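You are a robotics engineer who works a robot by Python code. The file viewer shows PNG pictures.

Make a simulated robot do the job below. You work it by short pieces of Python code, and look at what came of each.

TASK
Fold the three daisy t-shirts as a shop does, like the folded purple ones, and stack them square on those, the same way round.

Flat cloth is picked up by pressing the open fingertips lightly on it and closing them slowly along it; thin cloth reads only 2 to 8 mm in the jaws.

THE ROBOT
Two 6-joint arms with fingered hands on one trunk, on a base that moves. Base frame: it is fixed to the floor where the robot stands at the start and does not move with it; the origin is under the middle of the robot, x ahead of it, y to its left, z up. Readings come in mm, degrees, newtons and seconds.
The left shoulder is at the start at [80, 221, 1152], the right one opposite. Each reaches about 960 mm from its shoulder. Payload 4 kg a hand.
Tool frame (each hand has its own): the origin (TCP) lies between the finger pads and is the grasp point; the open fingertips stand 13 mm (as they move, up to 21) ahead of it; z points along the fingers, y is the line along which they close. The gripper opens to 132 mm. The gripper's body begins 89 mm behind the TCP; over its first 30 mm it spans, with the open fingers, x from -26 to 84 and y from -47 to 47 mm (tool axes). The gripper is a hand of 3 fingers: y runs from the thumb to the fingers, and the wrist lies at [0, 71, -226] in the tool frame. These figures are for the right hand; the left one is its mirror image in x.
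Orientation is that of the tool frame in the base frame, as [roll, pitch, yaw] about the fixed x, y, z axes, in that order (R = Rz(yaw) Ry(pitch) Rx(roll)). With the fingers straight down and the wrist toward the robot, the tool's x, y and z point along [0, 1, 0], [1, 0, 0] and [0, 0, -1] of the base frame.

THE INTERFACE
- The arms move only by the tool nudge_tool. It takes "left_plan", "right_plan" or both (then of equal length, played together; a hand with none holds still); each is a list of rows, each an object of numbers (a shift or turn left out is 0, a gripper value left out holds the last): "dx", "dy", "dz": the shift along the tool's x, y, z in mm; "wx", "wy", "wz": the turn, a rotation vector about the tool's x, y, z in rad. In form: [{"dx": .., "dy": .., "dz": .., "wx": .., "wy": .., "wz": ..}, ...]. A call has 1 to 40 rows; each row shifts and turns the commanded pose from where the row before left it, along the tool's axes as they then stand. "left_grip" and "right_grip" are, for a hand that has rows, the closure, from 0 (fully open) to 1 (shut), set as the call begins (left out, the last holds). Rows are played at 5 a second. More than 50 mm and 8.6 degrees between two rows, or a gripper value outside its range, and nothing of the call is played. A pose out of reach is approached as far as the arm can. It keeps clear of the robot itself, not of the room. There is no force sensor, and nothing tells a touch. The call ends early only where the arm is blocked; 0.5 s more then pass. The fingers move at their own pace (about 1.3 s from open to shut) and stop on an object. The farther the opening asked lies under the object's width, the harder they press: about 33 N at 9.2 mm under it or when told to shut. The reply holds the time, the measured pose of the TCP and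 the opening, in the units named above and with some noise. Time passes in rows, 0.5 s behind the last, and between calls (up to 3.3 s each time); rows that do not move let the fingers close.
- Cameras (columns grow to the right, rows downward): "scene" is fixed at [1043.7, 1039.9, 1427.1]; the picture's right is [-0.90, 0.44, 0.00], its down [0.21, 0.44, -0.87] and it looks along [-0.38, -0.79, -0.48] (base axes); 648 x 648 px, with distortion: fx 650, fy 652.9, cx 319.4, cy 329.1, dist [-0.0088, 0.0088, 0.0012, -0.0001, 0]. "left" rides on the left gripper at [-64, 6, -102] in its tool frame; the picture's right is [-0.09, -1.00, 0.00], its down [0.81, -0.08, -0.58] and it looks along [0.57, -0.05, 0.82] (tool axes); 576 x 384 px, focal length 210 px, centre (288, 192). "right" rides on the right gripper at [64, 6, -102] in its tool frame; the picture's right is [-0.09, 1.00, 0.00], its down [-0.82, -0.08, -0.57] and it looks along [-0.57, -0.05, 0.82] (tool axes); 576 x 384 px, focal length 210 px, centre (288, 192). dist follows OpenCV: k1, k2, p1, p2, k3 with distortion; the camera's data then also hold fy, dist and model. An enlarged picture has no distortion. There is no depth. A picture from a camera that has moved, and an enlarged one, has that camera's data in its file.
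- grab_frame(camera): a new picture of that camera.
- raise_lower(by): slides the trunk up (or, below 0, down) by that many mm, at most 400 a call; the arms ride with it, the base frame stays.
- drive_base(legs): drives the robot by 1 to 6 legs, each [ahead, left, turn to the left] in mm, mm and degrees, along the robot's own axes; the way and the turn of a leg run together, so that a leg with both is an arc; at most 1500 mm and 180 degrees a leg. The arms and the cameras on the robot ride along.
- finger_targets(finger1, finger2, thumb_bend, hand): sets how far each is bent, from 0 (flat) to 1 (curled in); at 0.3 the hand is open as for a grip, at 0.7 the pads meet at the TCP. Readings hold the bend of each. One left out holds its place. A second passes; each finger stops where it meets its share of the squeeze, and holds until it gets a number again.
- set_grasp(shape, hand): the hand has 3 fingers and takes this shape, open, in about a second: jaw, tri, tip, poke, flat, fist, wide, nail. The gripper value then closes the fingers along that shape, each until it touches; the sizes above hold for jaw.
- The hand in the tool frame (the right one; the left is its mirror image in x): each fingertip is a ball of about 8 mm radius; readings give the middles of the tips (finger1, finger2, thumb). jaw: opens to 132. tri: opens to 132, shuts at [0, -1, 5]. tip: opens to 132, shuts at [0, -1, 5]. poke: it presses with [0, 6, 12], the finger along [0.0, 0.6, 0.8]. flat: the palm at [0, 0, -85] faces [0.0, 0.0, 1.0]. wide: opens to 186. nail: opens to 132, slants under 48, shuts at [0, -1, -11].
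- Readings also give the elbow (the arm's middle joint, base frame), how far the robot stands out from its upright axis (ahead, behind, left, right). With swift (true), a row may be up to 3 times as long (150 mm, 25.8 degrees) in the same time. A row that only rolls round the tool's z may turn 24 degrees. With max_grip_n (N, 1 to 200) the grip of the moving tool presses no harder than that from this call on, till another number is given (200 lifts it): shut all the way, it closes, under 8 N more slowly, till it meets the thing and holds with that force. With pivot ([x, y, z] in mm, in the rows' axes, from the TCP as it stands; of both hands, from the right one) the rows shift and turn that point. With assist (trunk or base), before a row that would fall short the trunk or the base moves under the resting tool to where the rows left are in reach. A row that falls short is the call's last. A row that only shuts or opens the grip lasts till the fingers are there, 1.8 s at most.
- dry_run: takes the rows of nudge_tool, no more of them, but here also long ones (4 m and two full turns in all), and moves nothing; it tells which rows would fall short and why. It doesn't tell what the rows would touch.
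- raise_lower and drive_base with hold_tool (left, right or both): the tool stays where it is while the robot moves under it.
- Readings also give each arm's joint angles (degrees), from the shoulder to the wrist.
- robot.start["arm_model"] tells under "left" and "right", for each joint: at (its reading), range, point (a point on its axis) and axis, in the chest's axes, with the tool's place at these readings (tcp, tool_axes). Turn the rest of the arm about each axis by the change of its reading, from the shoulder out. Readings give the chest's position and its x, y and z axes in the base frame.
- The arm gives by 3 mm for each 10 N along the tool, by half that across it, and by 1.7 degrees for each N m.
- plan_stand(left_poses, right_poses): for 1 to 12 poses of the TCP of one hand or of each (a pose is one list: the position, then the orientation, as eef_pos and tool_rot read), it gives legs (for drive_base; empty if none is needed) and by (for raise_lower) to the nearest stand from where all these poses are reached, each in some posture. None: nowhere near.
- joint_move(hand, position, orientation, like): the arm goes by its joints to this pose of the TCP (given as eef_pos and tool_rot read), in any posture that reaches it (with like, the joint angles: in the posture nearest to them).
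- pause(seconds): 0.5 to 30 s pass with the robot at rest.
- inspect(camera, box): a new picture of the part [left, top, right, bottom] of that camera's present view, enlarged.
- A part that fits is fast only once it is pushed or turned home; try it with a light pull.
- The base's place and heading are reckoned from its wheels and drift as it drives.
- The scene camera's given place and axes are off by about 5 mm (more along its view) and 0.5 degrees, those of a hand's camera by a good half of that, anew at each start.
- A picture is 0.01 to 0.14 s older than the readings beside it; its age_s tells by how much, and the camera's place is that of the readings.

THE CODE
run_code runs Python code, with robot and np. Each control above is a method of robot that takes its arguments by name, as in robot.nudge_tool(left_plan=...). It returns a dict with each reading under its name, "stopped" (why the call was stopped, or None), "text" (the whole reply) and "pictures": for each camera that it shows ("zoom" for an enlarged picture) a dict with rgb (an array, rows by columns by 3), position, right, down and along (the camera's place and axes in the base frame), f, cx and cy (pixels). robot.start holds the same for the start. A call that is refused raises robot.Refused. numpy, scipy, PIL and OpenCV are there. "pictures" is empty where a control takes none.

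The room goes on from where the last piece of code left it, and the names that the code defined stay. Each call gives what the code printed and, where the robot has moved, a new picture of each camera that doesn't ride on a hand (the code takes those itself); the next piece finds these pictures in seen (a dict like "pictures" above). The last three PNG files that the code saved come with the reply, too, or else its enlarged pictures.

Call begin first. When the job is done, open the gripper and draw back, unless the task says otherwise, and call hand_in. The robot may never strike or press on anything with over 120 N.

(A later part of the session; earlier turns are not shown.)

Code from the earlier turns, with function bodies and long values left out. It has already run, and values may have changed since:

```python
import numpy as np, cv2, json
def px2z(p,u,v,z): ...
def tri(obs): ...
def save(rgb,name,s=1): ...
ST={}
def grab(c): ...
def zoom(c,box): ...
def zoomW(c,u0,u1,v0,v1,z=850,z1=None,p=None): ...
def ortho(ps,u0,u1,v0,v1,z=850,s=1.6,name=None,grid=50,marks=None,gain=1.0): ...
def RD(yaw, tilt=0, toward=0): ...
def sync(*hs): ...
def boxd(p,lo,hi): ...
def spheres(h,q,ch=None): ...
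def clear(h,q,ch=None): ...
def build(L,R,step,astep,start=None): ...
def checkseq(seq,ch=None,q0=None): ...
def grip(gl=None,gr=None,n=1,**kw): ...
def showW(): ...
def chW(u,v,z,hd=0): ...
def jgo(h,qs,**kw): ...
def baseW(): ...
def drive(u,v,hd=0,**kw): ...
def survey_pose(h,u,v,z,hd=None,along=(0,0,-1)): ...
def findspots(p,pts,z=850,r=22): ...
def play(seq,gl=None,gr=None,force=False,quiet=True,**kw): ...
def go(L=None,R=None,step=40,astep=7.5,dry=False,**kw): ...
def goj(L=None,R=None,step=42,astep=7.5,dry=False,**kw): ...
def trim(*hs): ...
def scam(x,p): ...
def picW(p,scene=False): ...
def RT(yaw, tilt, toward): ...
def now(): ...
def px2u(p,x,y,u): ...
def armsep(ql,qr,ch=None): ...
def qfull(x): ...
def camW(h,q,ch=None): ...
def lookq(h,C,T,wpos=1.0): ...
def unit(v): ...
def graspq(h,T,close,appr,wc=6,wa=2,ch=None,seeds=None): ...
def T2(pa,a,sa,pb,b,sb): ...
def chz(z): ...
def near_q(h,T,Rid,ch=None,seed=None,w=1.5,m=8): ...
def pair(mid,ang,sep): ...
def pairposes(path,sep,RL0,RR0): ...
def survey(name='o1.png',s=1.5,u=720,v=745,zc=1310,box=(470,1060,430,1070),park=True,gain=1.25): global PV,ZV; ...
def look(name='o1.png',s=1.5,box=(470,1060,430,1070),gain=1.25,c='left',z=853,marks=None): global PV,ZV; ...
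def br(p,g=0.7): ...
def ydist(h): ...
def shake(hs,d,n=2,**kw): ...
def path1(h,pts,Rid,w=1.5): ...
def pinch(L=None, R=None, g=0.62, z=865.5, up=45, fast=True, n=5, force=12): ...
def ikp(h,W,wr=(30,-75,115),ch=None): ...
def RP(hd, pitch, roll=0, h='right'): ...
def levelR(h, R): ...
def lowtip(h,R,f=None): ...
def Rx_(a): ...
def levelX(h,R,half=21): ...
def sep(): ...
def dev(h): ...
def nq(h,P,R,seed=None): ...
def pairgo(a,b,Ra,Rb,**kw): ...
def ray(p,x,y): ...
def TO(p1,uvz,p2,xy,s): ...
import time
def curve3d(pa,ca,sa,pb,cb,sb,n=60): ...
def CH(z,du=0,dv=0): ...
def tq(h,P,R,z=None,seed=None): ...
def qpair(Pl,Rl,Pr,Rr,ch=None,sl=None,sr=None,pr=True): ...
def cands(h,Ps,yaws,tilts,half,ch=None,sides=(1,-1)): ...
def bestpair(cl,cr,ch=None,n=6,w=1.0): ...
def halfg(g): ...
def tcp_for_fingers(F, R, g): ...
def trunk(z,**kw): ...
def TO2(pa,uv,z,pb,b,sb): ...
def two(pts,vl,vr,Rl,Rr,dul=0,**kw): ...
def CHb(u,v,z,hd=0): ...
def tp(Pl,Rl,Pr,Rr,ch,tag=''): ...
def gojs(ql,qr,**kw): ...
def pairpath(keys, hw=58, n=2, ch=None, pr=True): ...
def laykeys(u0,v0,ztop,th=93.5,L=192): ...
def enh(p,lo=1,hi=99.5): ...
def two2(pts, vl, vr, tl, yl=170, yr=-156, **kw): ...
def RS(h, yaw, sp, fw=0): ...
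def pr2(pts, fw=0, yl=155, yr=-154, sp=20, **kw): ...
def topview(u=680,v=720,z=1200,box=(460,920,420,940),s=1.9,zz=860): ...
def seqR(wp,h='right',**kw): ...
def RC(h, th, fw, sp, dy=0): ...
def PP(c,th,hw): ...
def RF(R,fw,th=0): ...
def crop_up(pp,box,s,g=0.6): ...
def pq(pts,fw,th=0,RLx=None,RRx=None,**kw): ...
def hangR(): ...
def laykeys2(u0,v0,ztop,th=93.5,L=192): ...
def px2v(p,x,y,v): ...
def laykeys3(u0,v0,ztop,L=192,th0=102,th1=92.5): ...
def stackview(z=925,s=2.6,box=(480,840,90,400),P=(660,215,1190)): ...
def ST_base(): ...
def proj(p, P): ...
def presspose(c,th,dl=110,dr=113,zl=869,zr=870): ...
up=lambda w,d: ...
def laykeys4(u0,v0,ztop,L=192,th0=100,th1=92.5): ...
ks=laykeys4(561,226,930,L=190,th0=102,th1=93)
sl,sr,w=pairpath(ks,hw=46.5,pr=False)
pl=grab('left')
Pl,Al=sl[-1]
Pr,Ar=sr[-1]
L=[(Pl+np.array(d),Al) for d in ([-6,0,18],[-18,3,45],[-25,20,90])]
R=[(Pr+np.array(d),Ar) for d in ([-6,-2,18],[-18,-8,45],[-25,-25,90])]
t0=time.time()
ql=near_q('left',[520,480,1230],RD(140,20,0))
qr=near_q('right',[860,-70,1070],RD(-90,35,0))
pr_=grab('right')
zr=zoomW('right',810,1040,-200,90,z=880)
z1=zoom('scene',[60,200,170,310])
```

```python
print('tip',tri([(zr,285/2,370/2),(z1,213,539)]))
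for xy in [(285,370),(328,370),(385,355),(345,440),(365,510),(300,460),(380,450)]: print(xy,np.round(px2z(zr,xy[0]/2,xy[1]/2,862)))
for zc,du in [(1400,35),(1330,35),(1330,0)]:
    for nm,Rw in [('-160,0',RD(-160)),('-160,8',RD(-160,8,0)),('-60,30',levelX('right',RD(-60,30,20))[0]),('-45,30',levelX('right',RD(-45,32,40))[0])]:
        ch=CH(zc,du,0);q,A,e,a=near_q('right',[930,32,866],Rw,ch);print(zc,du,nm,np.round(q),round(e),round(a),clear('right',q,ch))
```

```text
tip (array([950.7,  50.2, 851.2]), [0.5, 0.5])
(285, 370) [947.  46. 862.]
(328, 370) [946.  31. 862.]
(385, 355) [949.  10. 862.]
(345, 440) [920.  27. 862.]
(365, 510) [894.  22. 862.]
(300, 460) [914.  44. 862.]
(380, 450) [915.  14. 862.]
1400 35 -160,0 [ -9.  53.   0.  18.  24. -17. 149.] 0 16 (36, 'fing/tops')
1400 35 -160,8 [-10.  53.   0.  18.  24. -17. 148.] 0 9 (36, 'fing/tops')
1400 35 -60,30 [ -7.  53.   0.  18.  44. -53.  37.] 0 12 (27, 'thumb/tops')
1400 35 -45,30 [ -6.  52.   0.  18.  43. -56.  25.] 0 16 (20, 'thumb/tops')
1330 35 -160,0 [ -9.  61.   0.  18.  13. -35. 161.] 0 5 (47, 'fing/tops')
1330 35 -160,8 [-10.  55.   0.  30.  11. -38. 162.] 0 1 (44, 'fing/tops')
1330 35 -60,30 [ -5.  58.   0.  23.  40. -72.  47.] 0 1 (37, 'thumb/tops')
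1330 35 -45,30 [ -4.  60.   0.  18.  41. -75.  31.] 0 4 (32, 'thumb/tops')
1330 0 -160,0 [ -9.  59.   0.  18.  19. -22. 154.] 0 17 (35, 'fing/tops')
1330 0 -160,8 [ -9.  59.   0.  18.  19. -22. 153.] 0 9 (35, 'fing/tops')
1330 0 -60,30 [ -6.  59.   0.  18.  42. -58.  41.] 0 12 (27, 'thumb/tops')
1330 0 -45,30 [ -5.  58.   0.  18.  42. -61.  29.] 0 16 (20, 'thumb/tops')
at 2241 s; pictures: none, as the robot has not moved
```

```python
t0=time.time()
qr=near_q('right',[760,-60,1200],RD(-140,30,10)); ql=near_q('left',[500,520,1330],RD(140,35,0))
gojs(ql[0],qr[0],gr=0.72)
trunk(1400); drive(95,116); 
qr=near_q('right',[880,20,1020],RD(-155,18,0)); print(clear('right',qr[0]))
go(R=([880,20,1020],qr[1])) if go(R=([880,20,1020],qr[1]),dry=True) else None
trunk(1320,hold_tool='right')
q,A,e,a=near_q('right',[930,24,865],RD(-160,5,0));print(np.round(q),e,a,clear('right',q))
q2,A2,e,a=near_q('right',[928,26,925],RD(-160,5,0))
showW()
if go(R=[([928,26,925],A2),([930,24,865],A)],dry=True):
    go(R=([928,26,925],A2))
    zr=zoomW('right',870,1000,-30,90,z=865);save(enh(zr),'z.png',2)
    z1=zoom('scene',[60,200,170,310]);save(enh(z1),'z2.png')
print(time.time()-t0)
```

```text
sep (388, 'elbow/elbow')
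base [ 92.9 115.1  -0.2]
(64, 'wrist/shelf')
True {'right': {'n': 4, 'err': 0.0, 'margin': (13, 3), 'clear': (64, 'wrist/shelf'), 'q': [-9, 36, 0, 76, 11, -56, 159]}}
[ -9.  58.   0.  26.  12. -41. 161.] 6.307875502826312e-05 1.1662157525986603 (46, 'fing/tops')
left [ 535.3  520.3 1088.2] cmd [ 535.3  520.3 1088.2] yaw 132 z [ 55.  -8. -83.] gap 38.8 q [  53.   12.  140.   75. -104.  131.]
right [ 883.2   20.2 1019.5] cmd [ 883.2   20.2 1019.5] yaw -153 z [ 31.   1. -95.] gap 36.3 q [ -9.  41.  82.  10. -67. 161.]
t 2251.9 base [ 93.  115.1] -0.2 chest z 1318.4
True {'right': {'n': 5, 'err': 0.0, 'margin': (8, 1), 'clear': (46, 'fing/tops'), 'q': [-9, 58, 0, 26, 12, -41, 161]}}
62.30263113975525
at 2254 s; pictures: scene, z.png, z2.png
```

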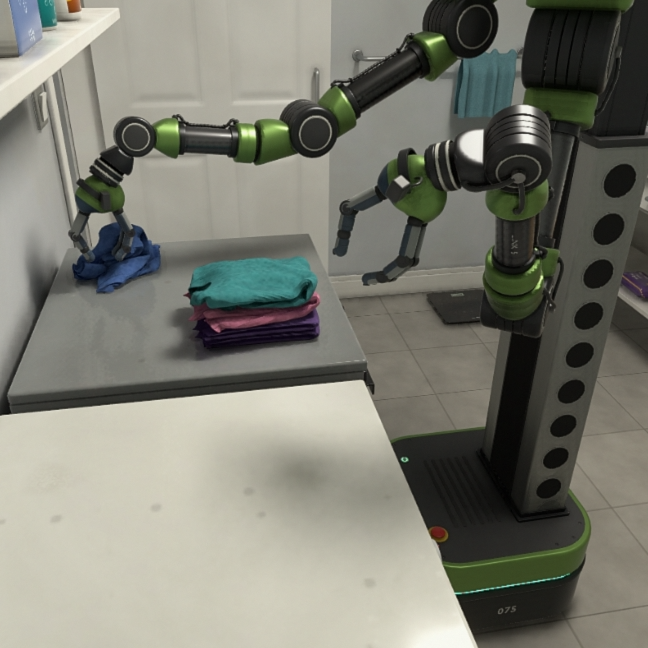

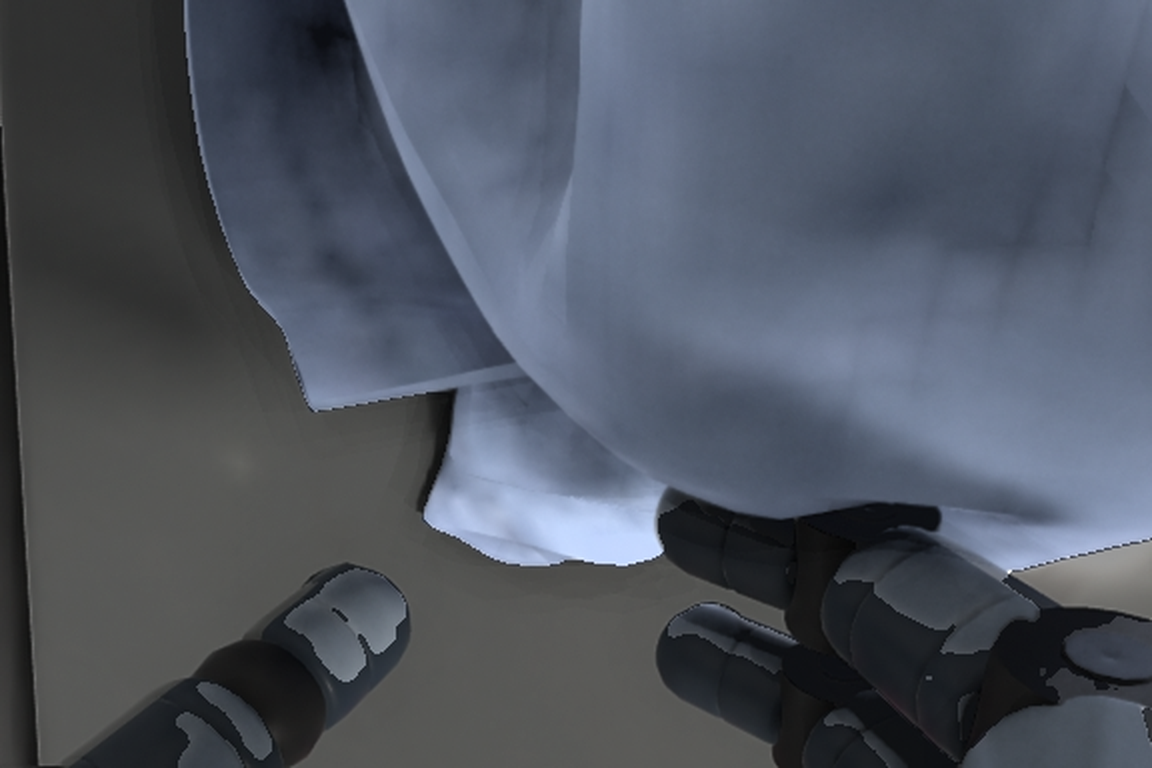

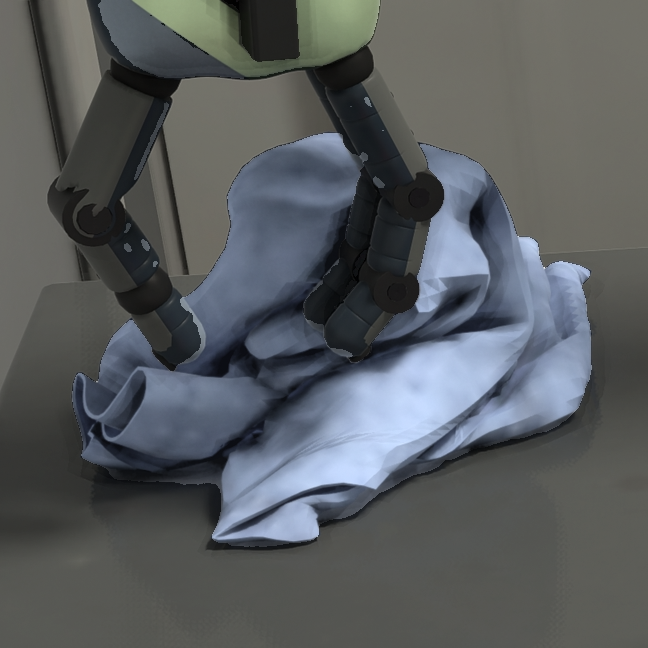

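```python
t0=time.time()
go(R=[([928,55,920],A2),([928,52,888],A),([929,30,878],A),([929,26,864.5],A)],step=30)
grip(gr=1.0,n=4,max_grip_n=20);print(ydist('right'))
go(R=[([920,45,900],A2),([890,50,950],RD(-158,10,0))],step=30);print(ydist('right'))
z1=zoom('scene',[50,160,210,320]);save(enh(z1),'z2.png')
print(time.time()-t0)
```

```text
[21.9 17.1]
[8.8 5.6]
174.9937229156494
at 2259 s; pictures: scene, z2.png
```

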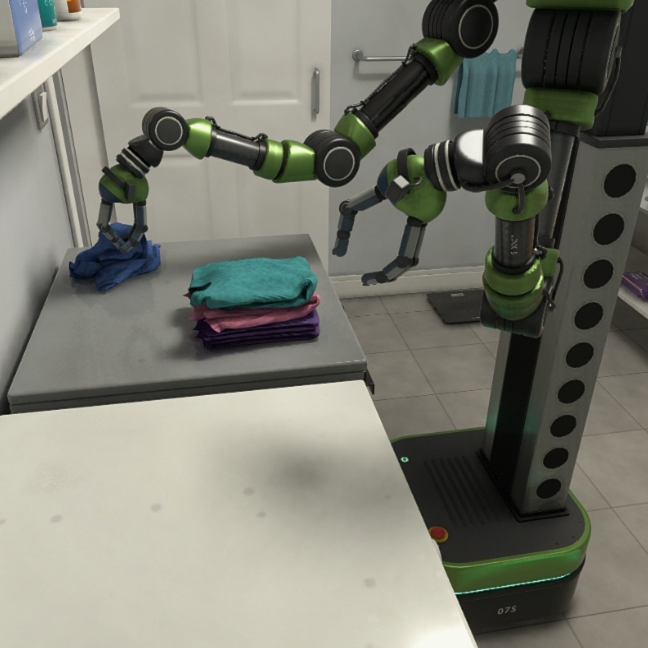

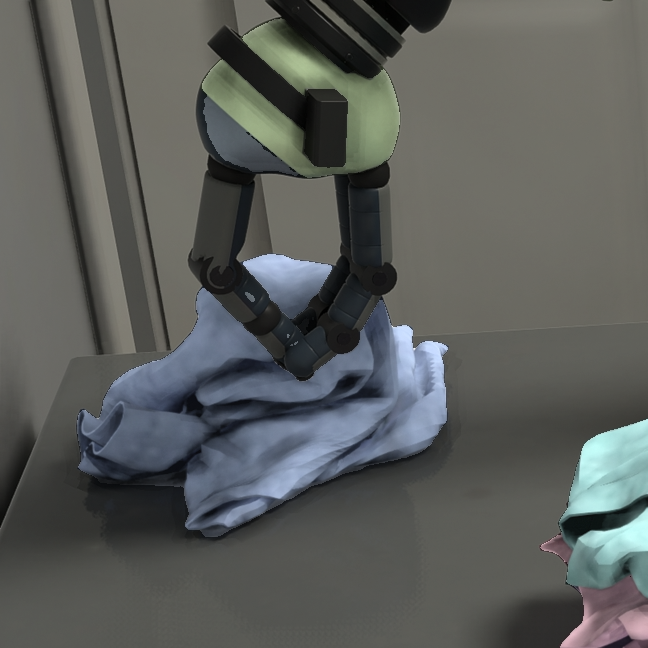

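```python
t0=time.time()
go(R=([890,90,965],RD(-158,10,0)),gr=0.4)
pr_=grab('right');save(br(pr_,0.7),'r.png',2)
ortho([pr_],820,1040,-120,120,z=865,s=3.5,name='o1.png',gain=1.3)
z1=zoom('scene',[60,225,160,305]);save(enh(z1),'z2.png')
print(time.time()-t0)
```

```text
16.756361961364746
at 2261 s; pictures: scene, r.png, o1.png, z2.png
```

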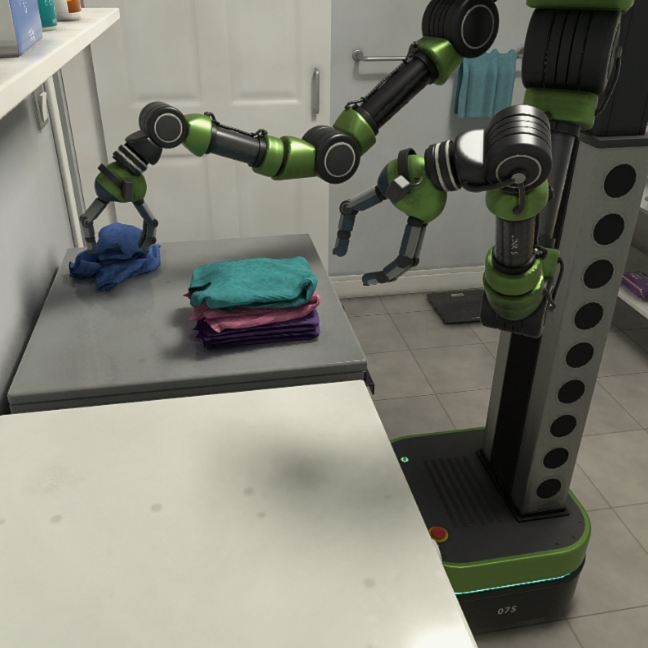

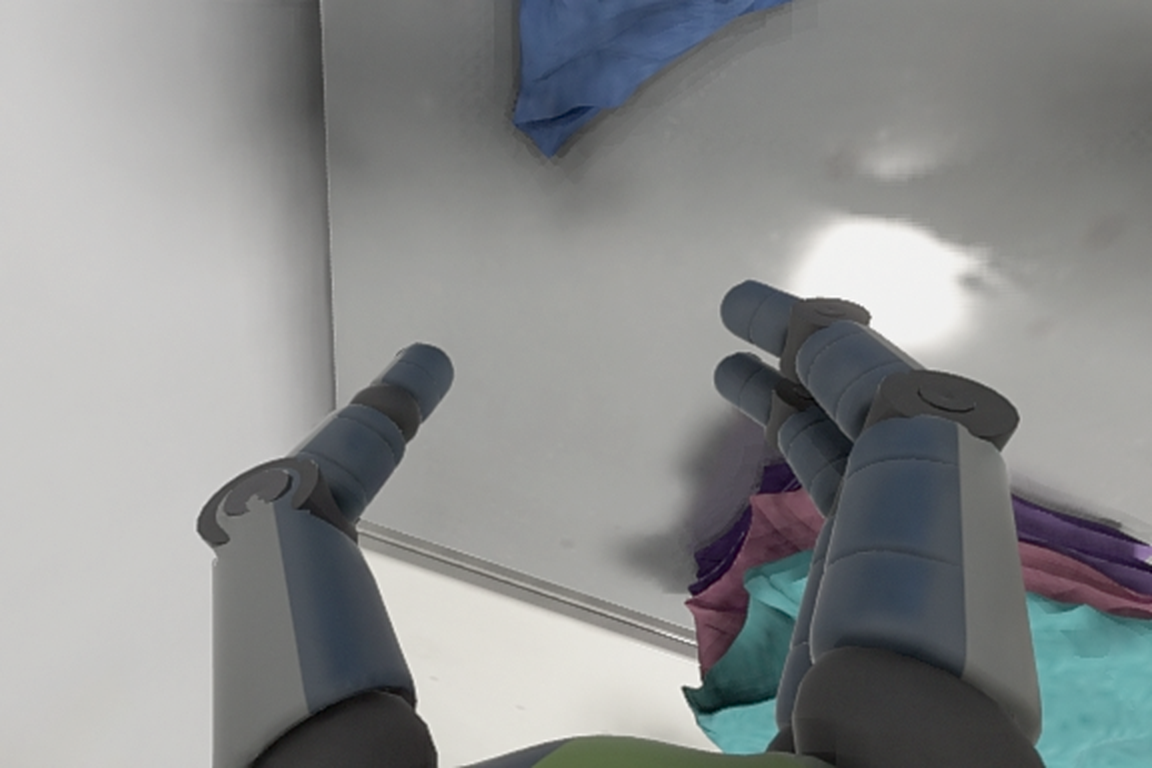

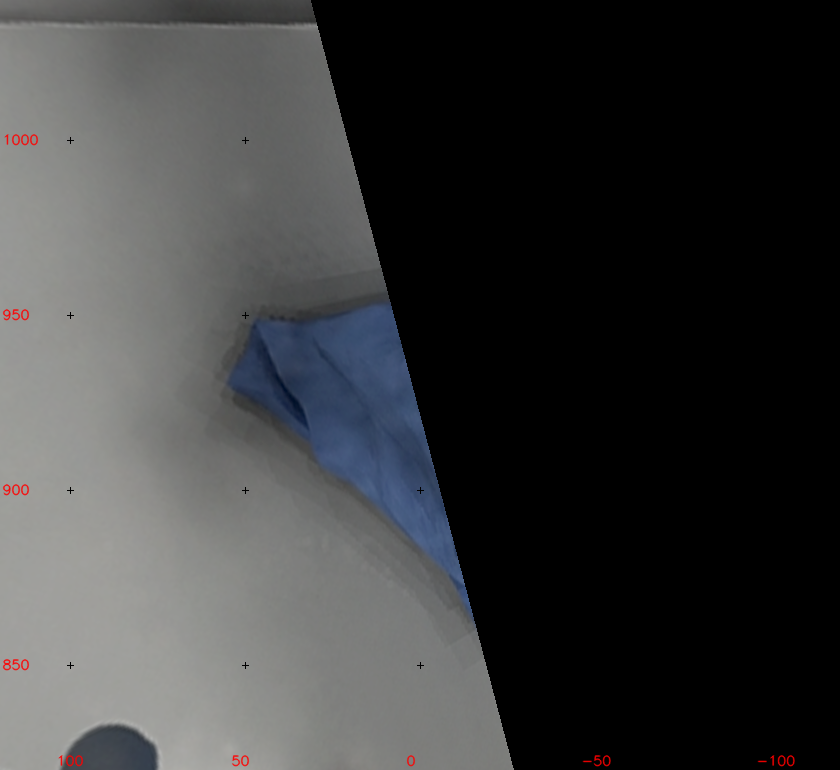

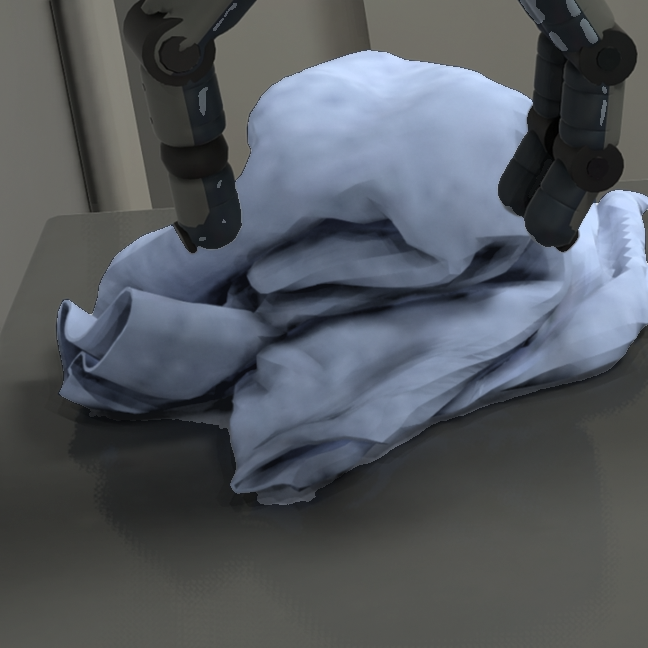

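```python
t0=time.time()
trunk(1290,hold_tool='right')
q,A,e,a=near_q('right',[934,22,863],RD(-165,-1,0));print(np.round(q),e,a,clear('right',q),np.round(A[:,2],2))
seq=[([925,70,915],A),([933,55,888],A),([934,25,884],A),([934,22,863],A)]
if go(R=seq,dry=True):
    go(R=seq,step=35,gr=0.62)
    showW()
    grip(gr=1.0,n=5,max_grip_n=25);print(ydist('right'))
    go(R=[([928,30,890],A),([900,40,935],RD(-160,8,0))],step=30);print(ydist('right'))
z1=zoom('scene',[50,160,210,320]);save(enh(z1),'z2.png')
print(time.time()-t0)
```

```text
[ -8.  65.   0.  18.  12. -41. 164.] 0.0006312195008690378 5.170590643021371 (46, 'fing/tops') [ 0.  0. -1.]
False {'right': {'n': 5, 'err': 4.5, 'margin': (0, 0), 'clear': (46, 'fing/tops'), 'q': [-8, 65, 0, 18, 12, -41, 164]}}
9.412729263305664
at 2262 s; pictures: scene, z2.png
```

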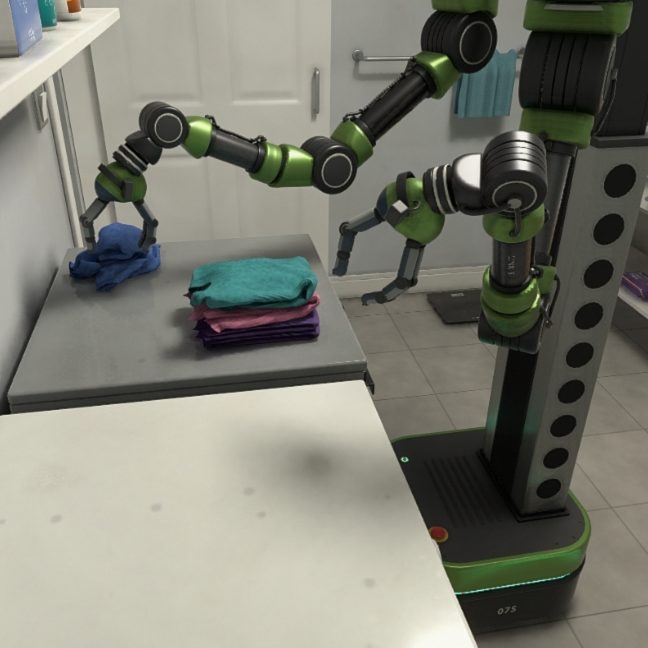

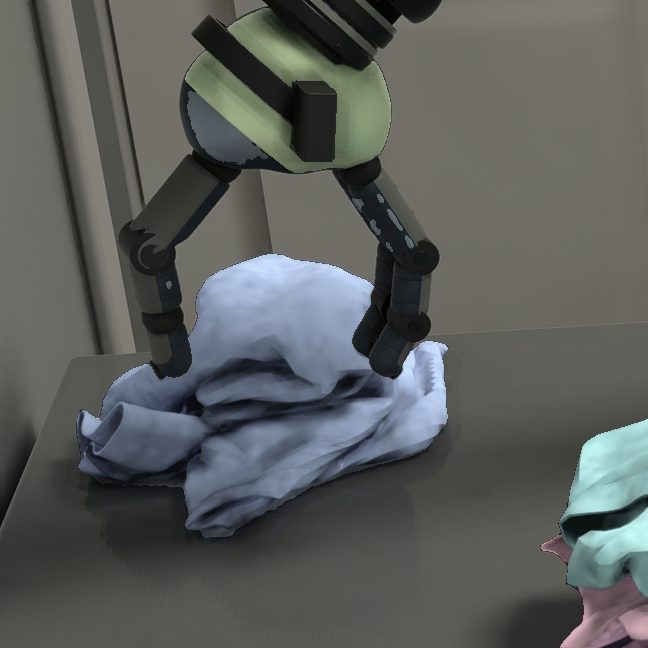

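```python
t0=time.time()
seq=[]
for P in ([915,68,915],[930,52,888],[934,25,884],[934,22,863]):
    q,A,e,a=near_q('right',P,RD(-160,0,0));print(np.round(q),round(e),round(a,1),np.round(np.degrees(np.arcsin(A[2,1])),1));seq.append((P,A))
if go(R=seq,dry=True):
    go(R=seq,step=35,gr=0.62)
    showW()
    grip(gr=1.0,n=5,max_grip_n=25);print(ydist('right'))
    go(R=[([928,30,890],A),([900,40,935],RD(-158,8,0))],step=30);print(ydist('right'))
z1=zoom('scene',[50,160,210,320]);save(enh(z1),'z2.png')
print(time.time()-t0)
```

```text
[-12.  62.   0.  33.  12. -57. 164.] 0 5.3 0.1
[-11.  67.   0.  18.  11. -45. 164.] 0 2.2 -1.1
[ -9.  67.   0.  18.  12. -45. 162.] 0 1.4 -1.1
[ -8.  65.   0.  18.  13. -42. 161.] 0 2.7 -2.6
True {'right': {'n': 5, 'err': 0.1, 'margin': (3, 0), 'clear': (46, 'fing/tops'), 'q': [-8, 65, 0, 18, 13, -42, 161]}}
dev right [2.2 0.8 5.5]
left [ 532.6  521.  1059.5] cmd [ 533.7  519.7 1059.1] yaw 132 z [ 56.  -8. -83.] gap 38.8 q [  53.   12.  140.   75. -104.  131.]
right [936.2  22.8 868.5] cmd [934.  22. 863.] yaw -159 z [   4.    1. -100.] gap 48.9 q [ -8.  63.  23.  12. -45. 162.]
t 2263.6 base [ 92.9 115.1] -0.2 chest z 1291.0
[28.2 12.6]
[ 6.6 -1.6]
155.25436520576477
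at 2268 s; pictures: scene, z2.png
```

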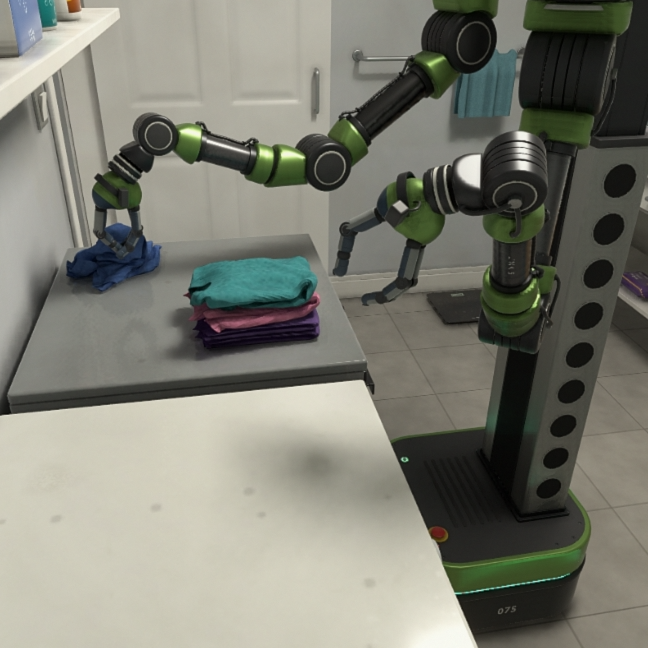

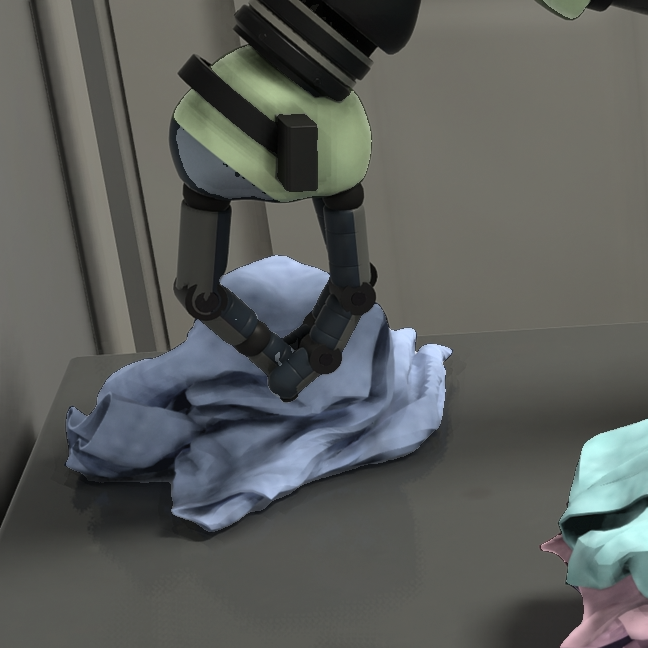

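```python
t0=time.time()
seqR([([850,20,1000],RD(-150,10,0)),([800,-40,1010],RD(-110,22,0))],gr=0.1)
pr_=grab('right')
ortho([pr_],800,1020,-180,80,z=865,s=3.6,name='o1.png',gain=1.4)
zr=zoomW('right',810,940,-170,40,z=870);save(enh(zr),'z.png',2)
print(time.time()-t0)
```

```text
True {'right': {'n': 9, 'err': 0.0, 'margin': (8, 0), 'clear': (67, 'wrist/shelf'), 'q': [0, 34, 0, 99, 37, -94, 119]}}
15.269371747970581
at 2270 s; pictures: scene, o1.png, z.png
```

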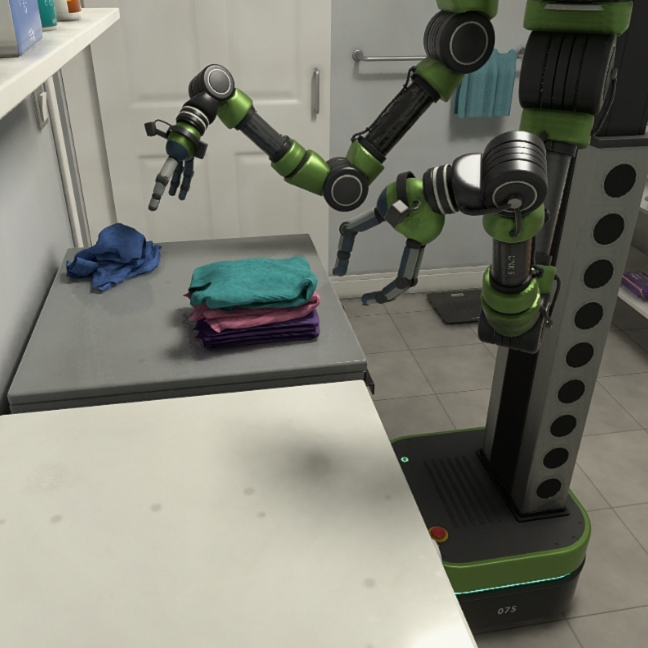

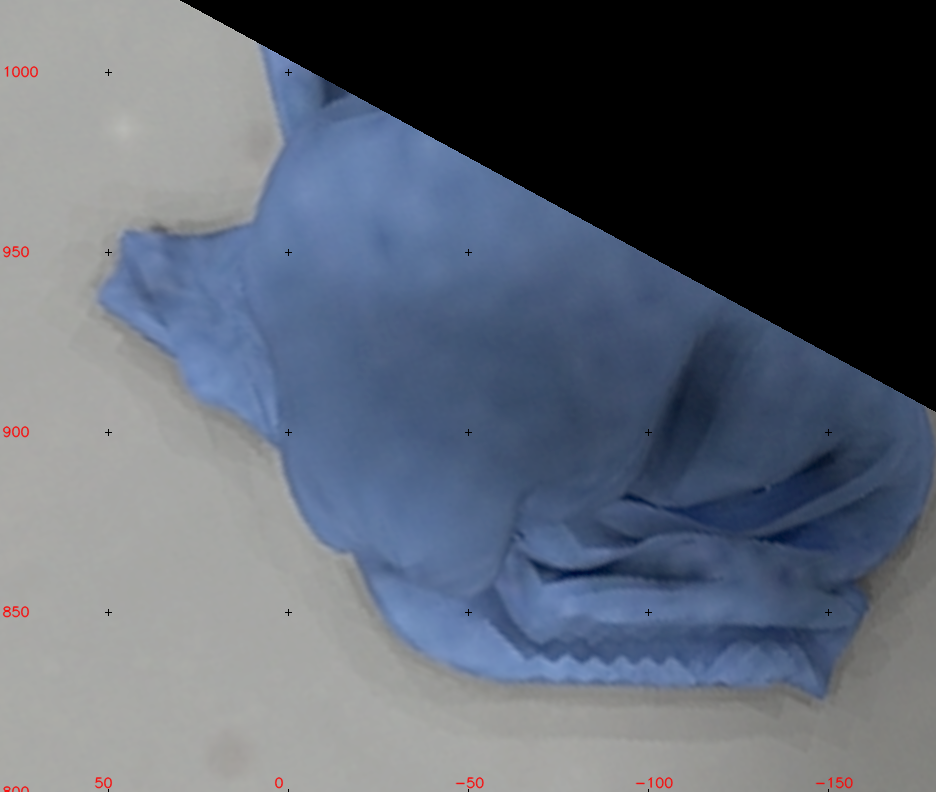

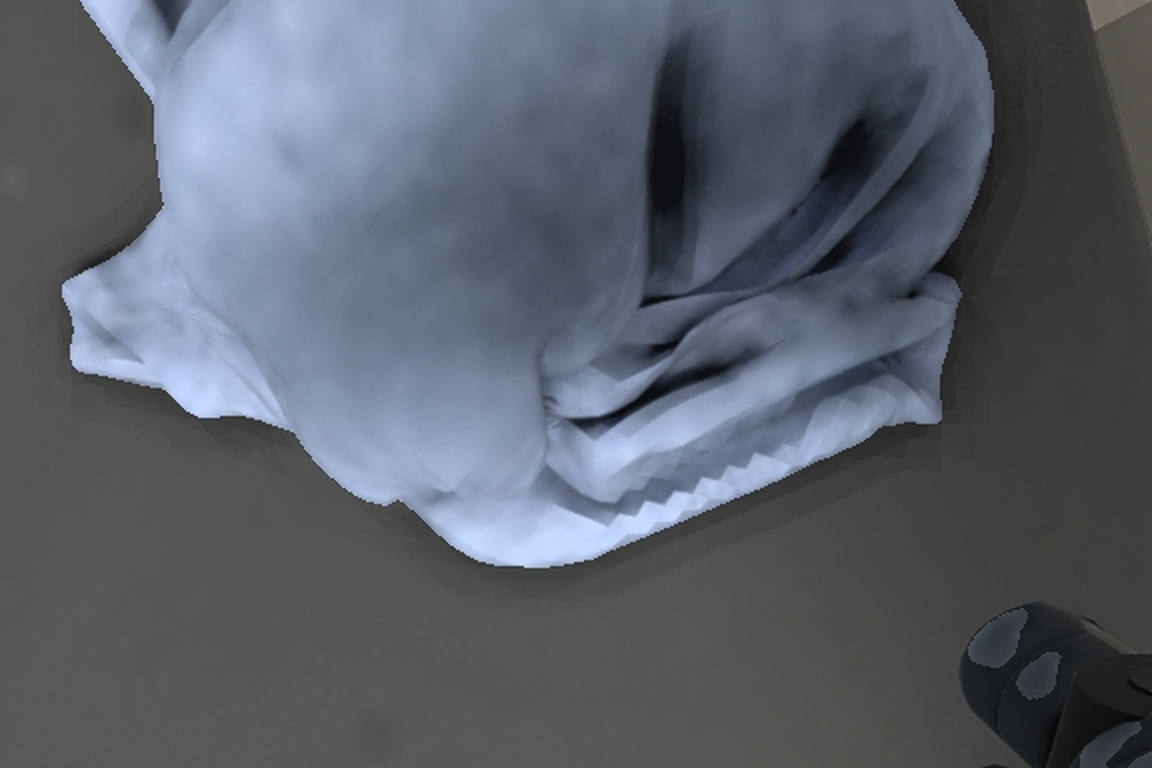

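```python
t0=time.time()
seq=[]
for P in ([815,-65,960],[838,-70,915],[841,-70,867]):
    q,A,e,a=near_q('right',P,RD(-163,8,0));print(np.round(q),round(e),round(a,1));seq.append((P,A))
if go(R=seq,dry=True):
    go(R=seq[:2],step=45,gr=0.66)
    go(R=seq[2:],step=25)
    grip(gr=1.0,n=4,max_grip_n=25);print(ydist('right'))
    go(R=[([835,-70,895],A),([800,-70,950],RD(-155,12,0))],step=35);print(ydist('right'))
z1=zoom('scene',[50,160,210,320]);save(enh(z1),'z2.png')
print(time.time()-t0)
```

```text
[ -2.  34.   0.  92.  11. -79. 164.] 0 2.5
[ -1.  34.   0.  83.  11. -71. 164.] 0 0.7
[ -1.  33.   0.  78.  12. -64. 162.] 0 0.8
True {'right': {'n': 11, 'err': 0.0, 'margin': (8, 6), 'clear': (45, 'fing/tops'), 'q': [-1, 33, 0, 78, 12, -64, 162]}}
[25.7 26.2]
[11.3 11.3]
271.89555978775024
at 2279 s; pictures: scene, z2.png
```

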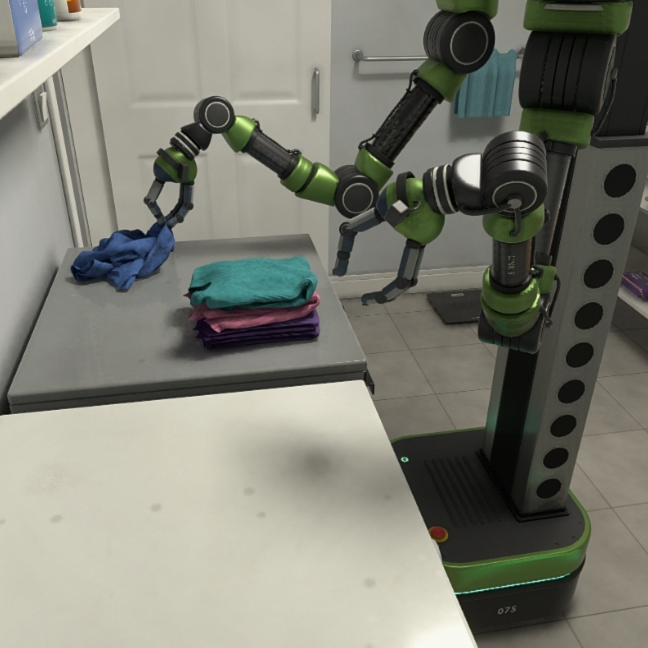

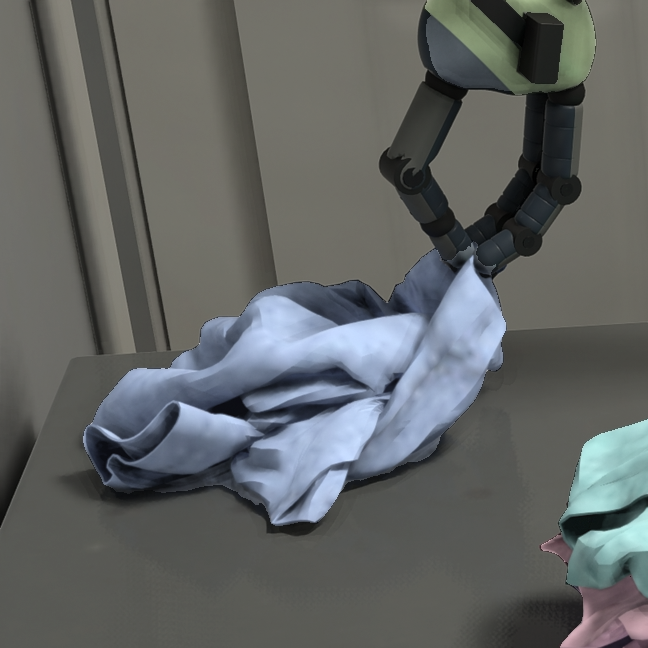

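```python
t0=time.time()
ok=seqR([([745,-70,1010],RD(-148,22,10)),([690,-60,1070],RD(-140,35,20))],step=48)
q=np.array(ST['right_joint angles'],float)
print([clear('right',q,CH(z)) for z in (1350,1420,1490,1560)])
if ok and min(clear('right',q,CH(z))[0] for z in (1350,1420,1490,1560))>30:
    trunk(1560)
    ok=seqR([([650,-30,1410],RD(-137,52,40)),([620,0,1480],RD(-135,65,48))],step=48)
print(ok,ydist('right'));showW()
print(time.time()-t0)
```

```text
True {'right': {'n': 6, 'err': 0.0, 'margin': (14, 5), 'clear': (81, 'elbow/tops'), 'q': [6, 16, 0, 133, 38, -82, 149]}}
[(143, 'elbow/tops'), (135, 'thumb/shelf'), (127, 'thumb/shelf'), (127, 'thumb/shelf')]
True {'right': {'n': 6, 'err': 0.0, 'margin': (8, 2), 'clear': (139, 'tip/shelf'), 'q': [15, 17, 0, 139, 77, -67, 159]}}
True [11.5 10.9]
left [ 534.9  518.9 1328.5] cmd [ 534.8  519.4 1327.6] yaw 132 z [ 55.  -8. -83.] gap 38.8 q [  53.   12.  140.   75. -104.  131.]
right [ 619.2   -0.1 1480.7] cmd [ 620.   -0. 1480.] yaw -133 z [ 51.  76. -40.] gap 6.7 q [ 16.  17. 140.  77. -67. 159.]
t 2287.2 base [ 93.  115.1] -0.2 chest z 1558.8
273.72066736221313
at 2288 s; pictures: scene
```

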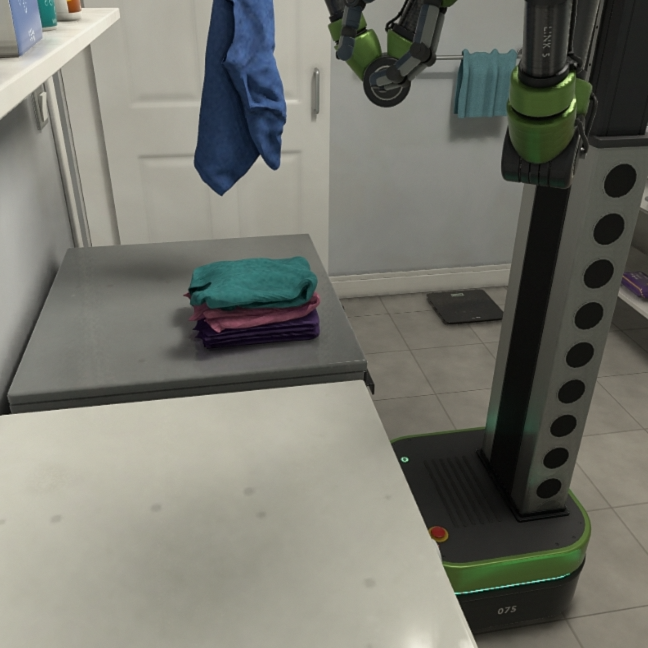

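```python
t0=time.time()
drive(40,556)
wp=[([620,640,1440],RD(-135,60,58)),([660,780,1380],RD(-138,50,63)),([670,850,1335],RD(-140,48,65))]
Rp=[(P,near_q('right',P,Rr_)[1]) for P,Rr_ in wp]
ql=near_q('left',[480,1060,1200],RD(140,20,0))
L=[([480,1060,1250],RD(136,30,0)),([480,1060,1220],ql[1]),([480,1060,1200],ql[1])]
if go(L=L,R=Rp,dry=True): go(L=L,R=Rp,step=48)
print(ydist('right'))
z1=zoom('scene',[130,90,470,648]);save(enh(z1),'z.png',1.5)
print(time.time()-t0)
```

```text
base [ 38.3 549.8  -0.1]
True {'left': {'n': 13, 'err': 0.0, 'margin': (6, 9), 'clear': (318, 'thumb/shelf'), 'q': [55, 12, 0, 118, 60, -107, 112]}, 'right': {'n': 13, 'err': 0.0, 'margin': (8, 5), 'clear': (110, 'cam/shelf'), 'q': [-36, 35, 0, 87, 38, -37, 164]}}
[11.5 10.9]
230.69274425506592
at 2298 s; pictures: scene, z.png
```

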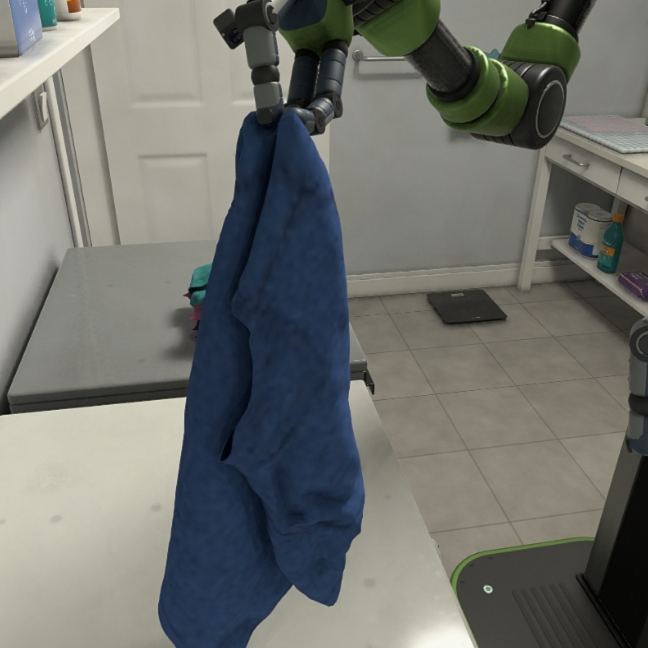

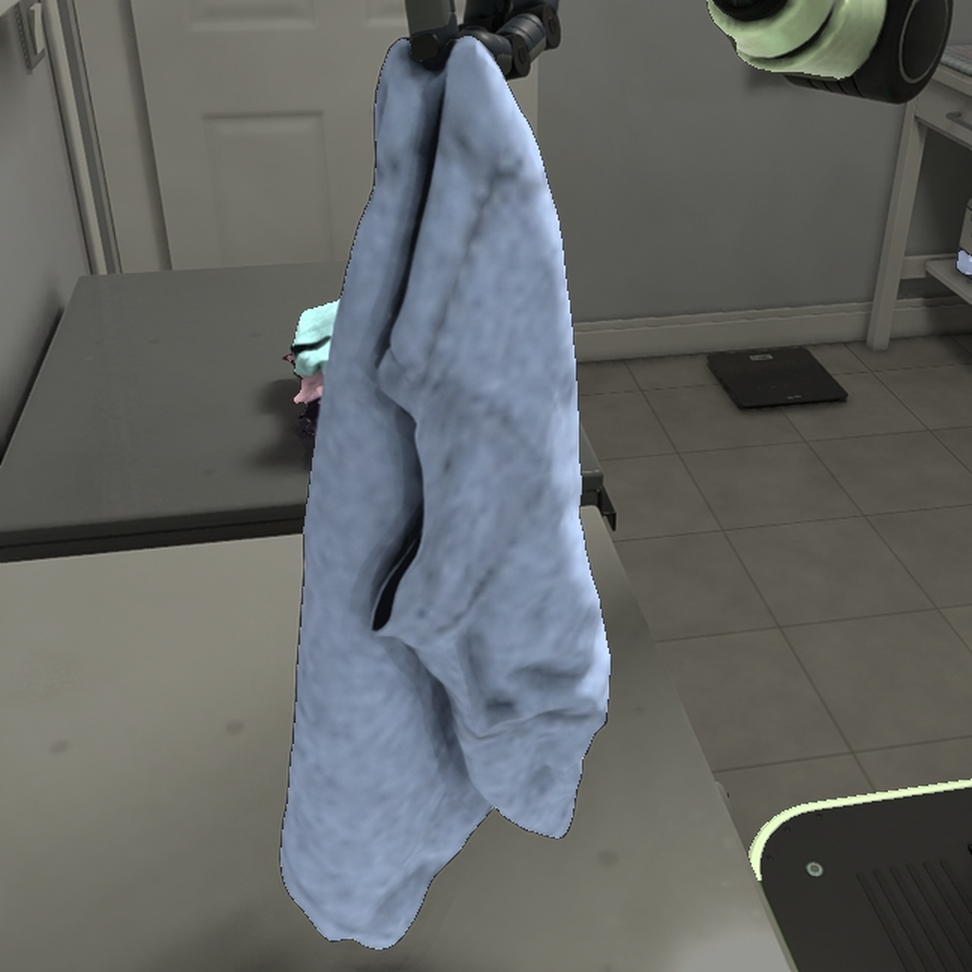

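```python
pl=grab('left');save(br(pl,0.55),'l.png',2)
pr_=grab('right');save(br(pr_,0.55),'r.png',2)
```

```text
at 2300 s; pictures: l.png, r.png
```

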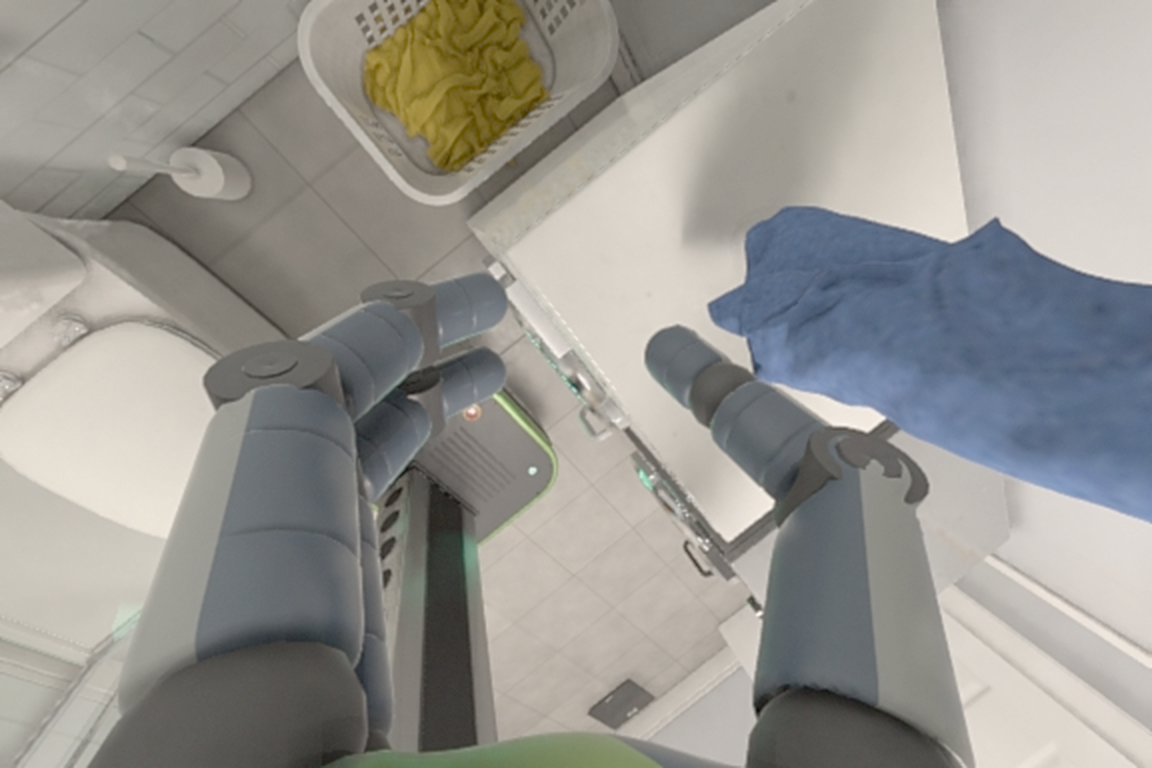

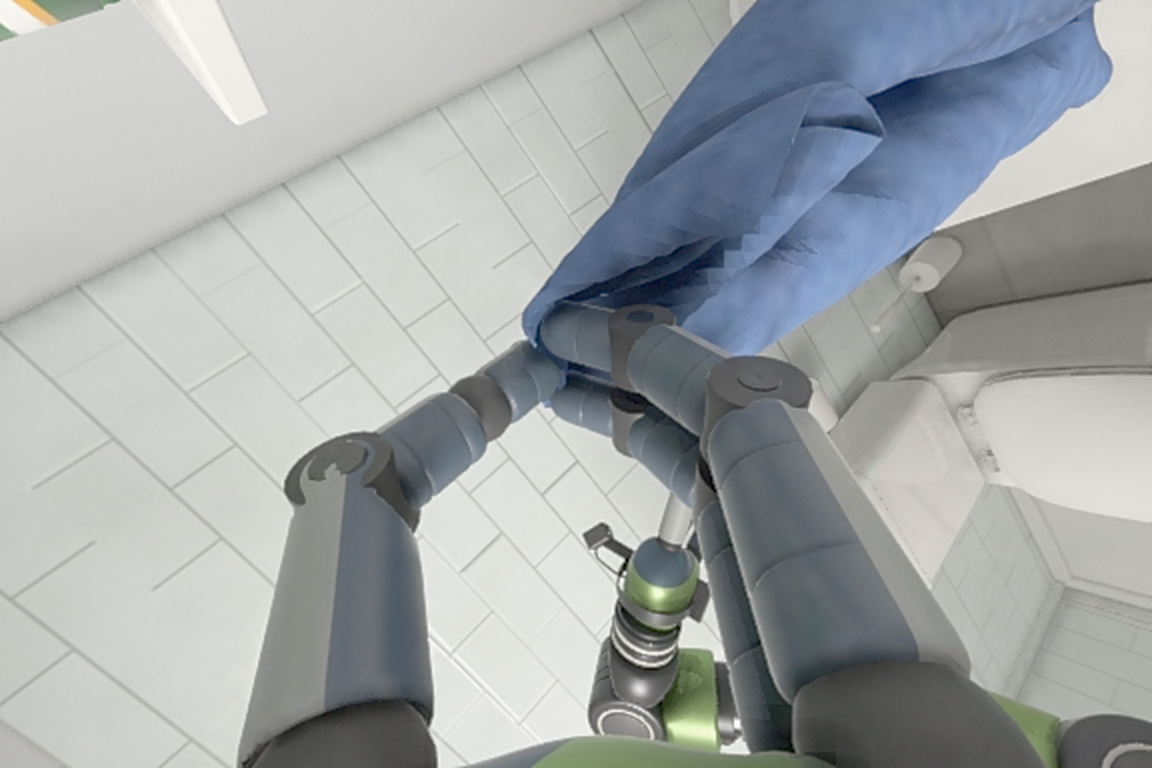

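```python
for P,y,t in [([665,840,1345],-105,46),([660,825,1345],-70,46),([655,810,1345],-35,48),([655,800,1340],0,52),([655,800,1340],25,55)]:
    q,A,e,a=near_q('right',P,RD(y,t,60));print(y,np.round(q),round(e),round(a),clear('right',q))
for P,y,t,zc in [([680,810,1275],15,50,1560),([690,720,1170],15,45,1560),([695,610,1060],15,40,1560),([695,520,985],15,38,1560),([695,480,930],15,38,1480)]:
    ch=CH(zc);q,A,e,a=near_q('right',P,RD(y,t,50),ch);print(P,np.round(q),round(e),round(a),clear('right',q,ch))
```

```text
-105 [-35.  37.   0.  89.  46. -52. 133.] 0 0 (114, 'cam/shelf')
-70 [-32.  41.   0.  85.  60. -74.  99.] 0 0 (123, 'cam/shelf')
-35 [-30.  45.   0.  82.  59. -96.  71.] 0 1 (130, 'wrist/shelf')
0 [ -31.   43.    0.   85.   48. -107.   41.] 0 6 (138, 'fing/shelf')
25 [ -32.   39.    0.   91.   34. -107.   16.] 0 11 (150, 'fing/shelf')
[680, 810, 1275] [ -35.   45.    0.   76.   27. -107.   22.] 0 2 (121, 'fing/shelf')
[690, 720, 1170] [ -28.   36.    0.   75.   25. -107.   13.] 0 2 (118, 'wrist/shelf')
[695, 610, 1060] [ -18.   31.    0.   68.   22. -104.    1.] 0 1 (107, 'wrist/shelf')
[695, 520, 985] [-10.  28.   0.  60.  19. -99. -10.] 0 1 (136, 'wrist/shelf')
[695, 480, 930] [  -6.   27.    0.   66.   18. -105.  -13.] 0 1 (83, 'thumb/tops')
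at 2300 s; pictures: none, as the robot has not moved
```

```python
t0=time.time()
seqR([([665,840,1350],RD(-105,46,60)),([660,825,1355],RD(-60,46,60))],astep=8.4)
z1=zoom('scene',[130,90,470,648]);save(enh(z1),'z.png',1.2)
seqR([([655,810,1355],RD(-25,48,60)),([655,805,1350],RD(15,54,58))],astep=8.4)
z2=zoom('scene',[130,90,470,648]);save(enh(z2),'z2.png',1.5)
print(time.time()-t0)
```

```text
True {'right': {'n': 10, 'err': 0.0, 'margin': (17, 0), 'clear': (109, 'cam/shelf'), 'q': [-31, 43, 0, 83, 60, -81, 92]}}
True {'right': {'n': 11, 'err': 0.0, 'margin': (8, 8), 'clear': (126, 'wrist/shelf'), 'q': [-33, 41, 0, 90, 38, -107, 27]}}
156.79472875595093
at 2309 s; pictures: scene, z.png, z2.png
```

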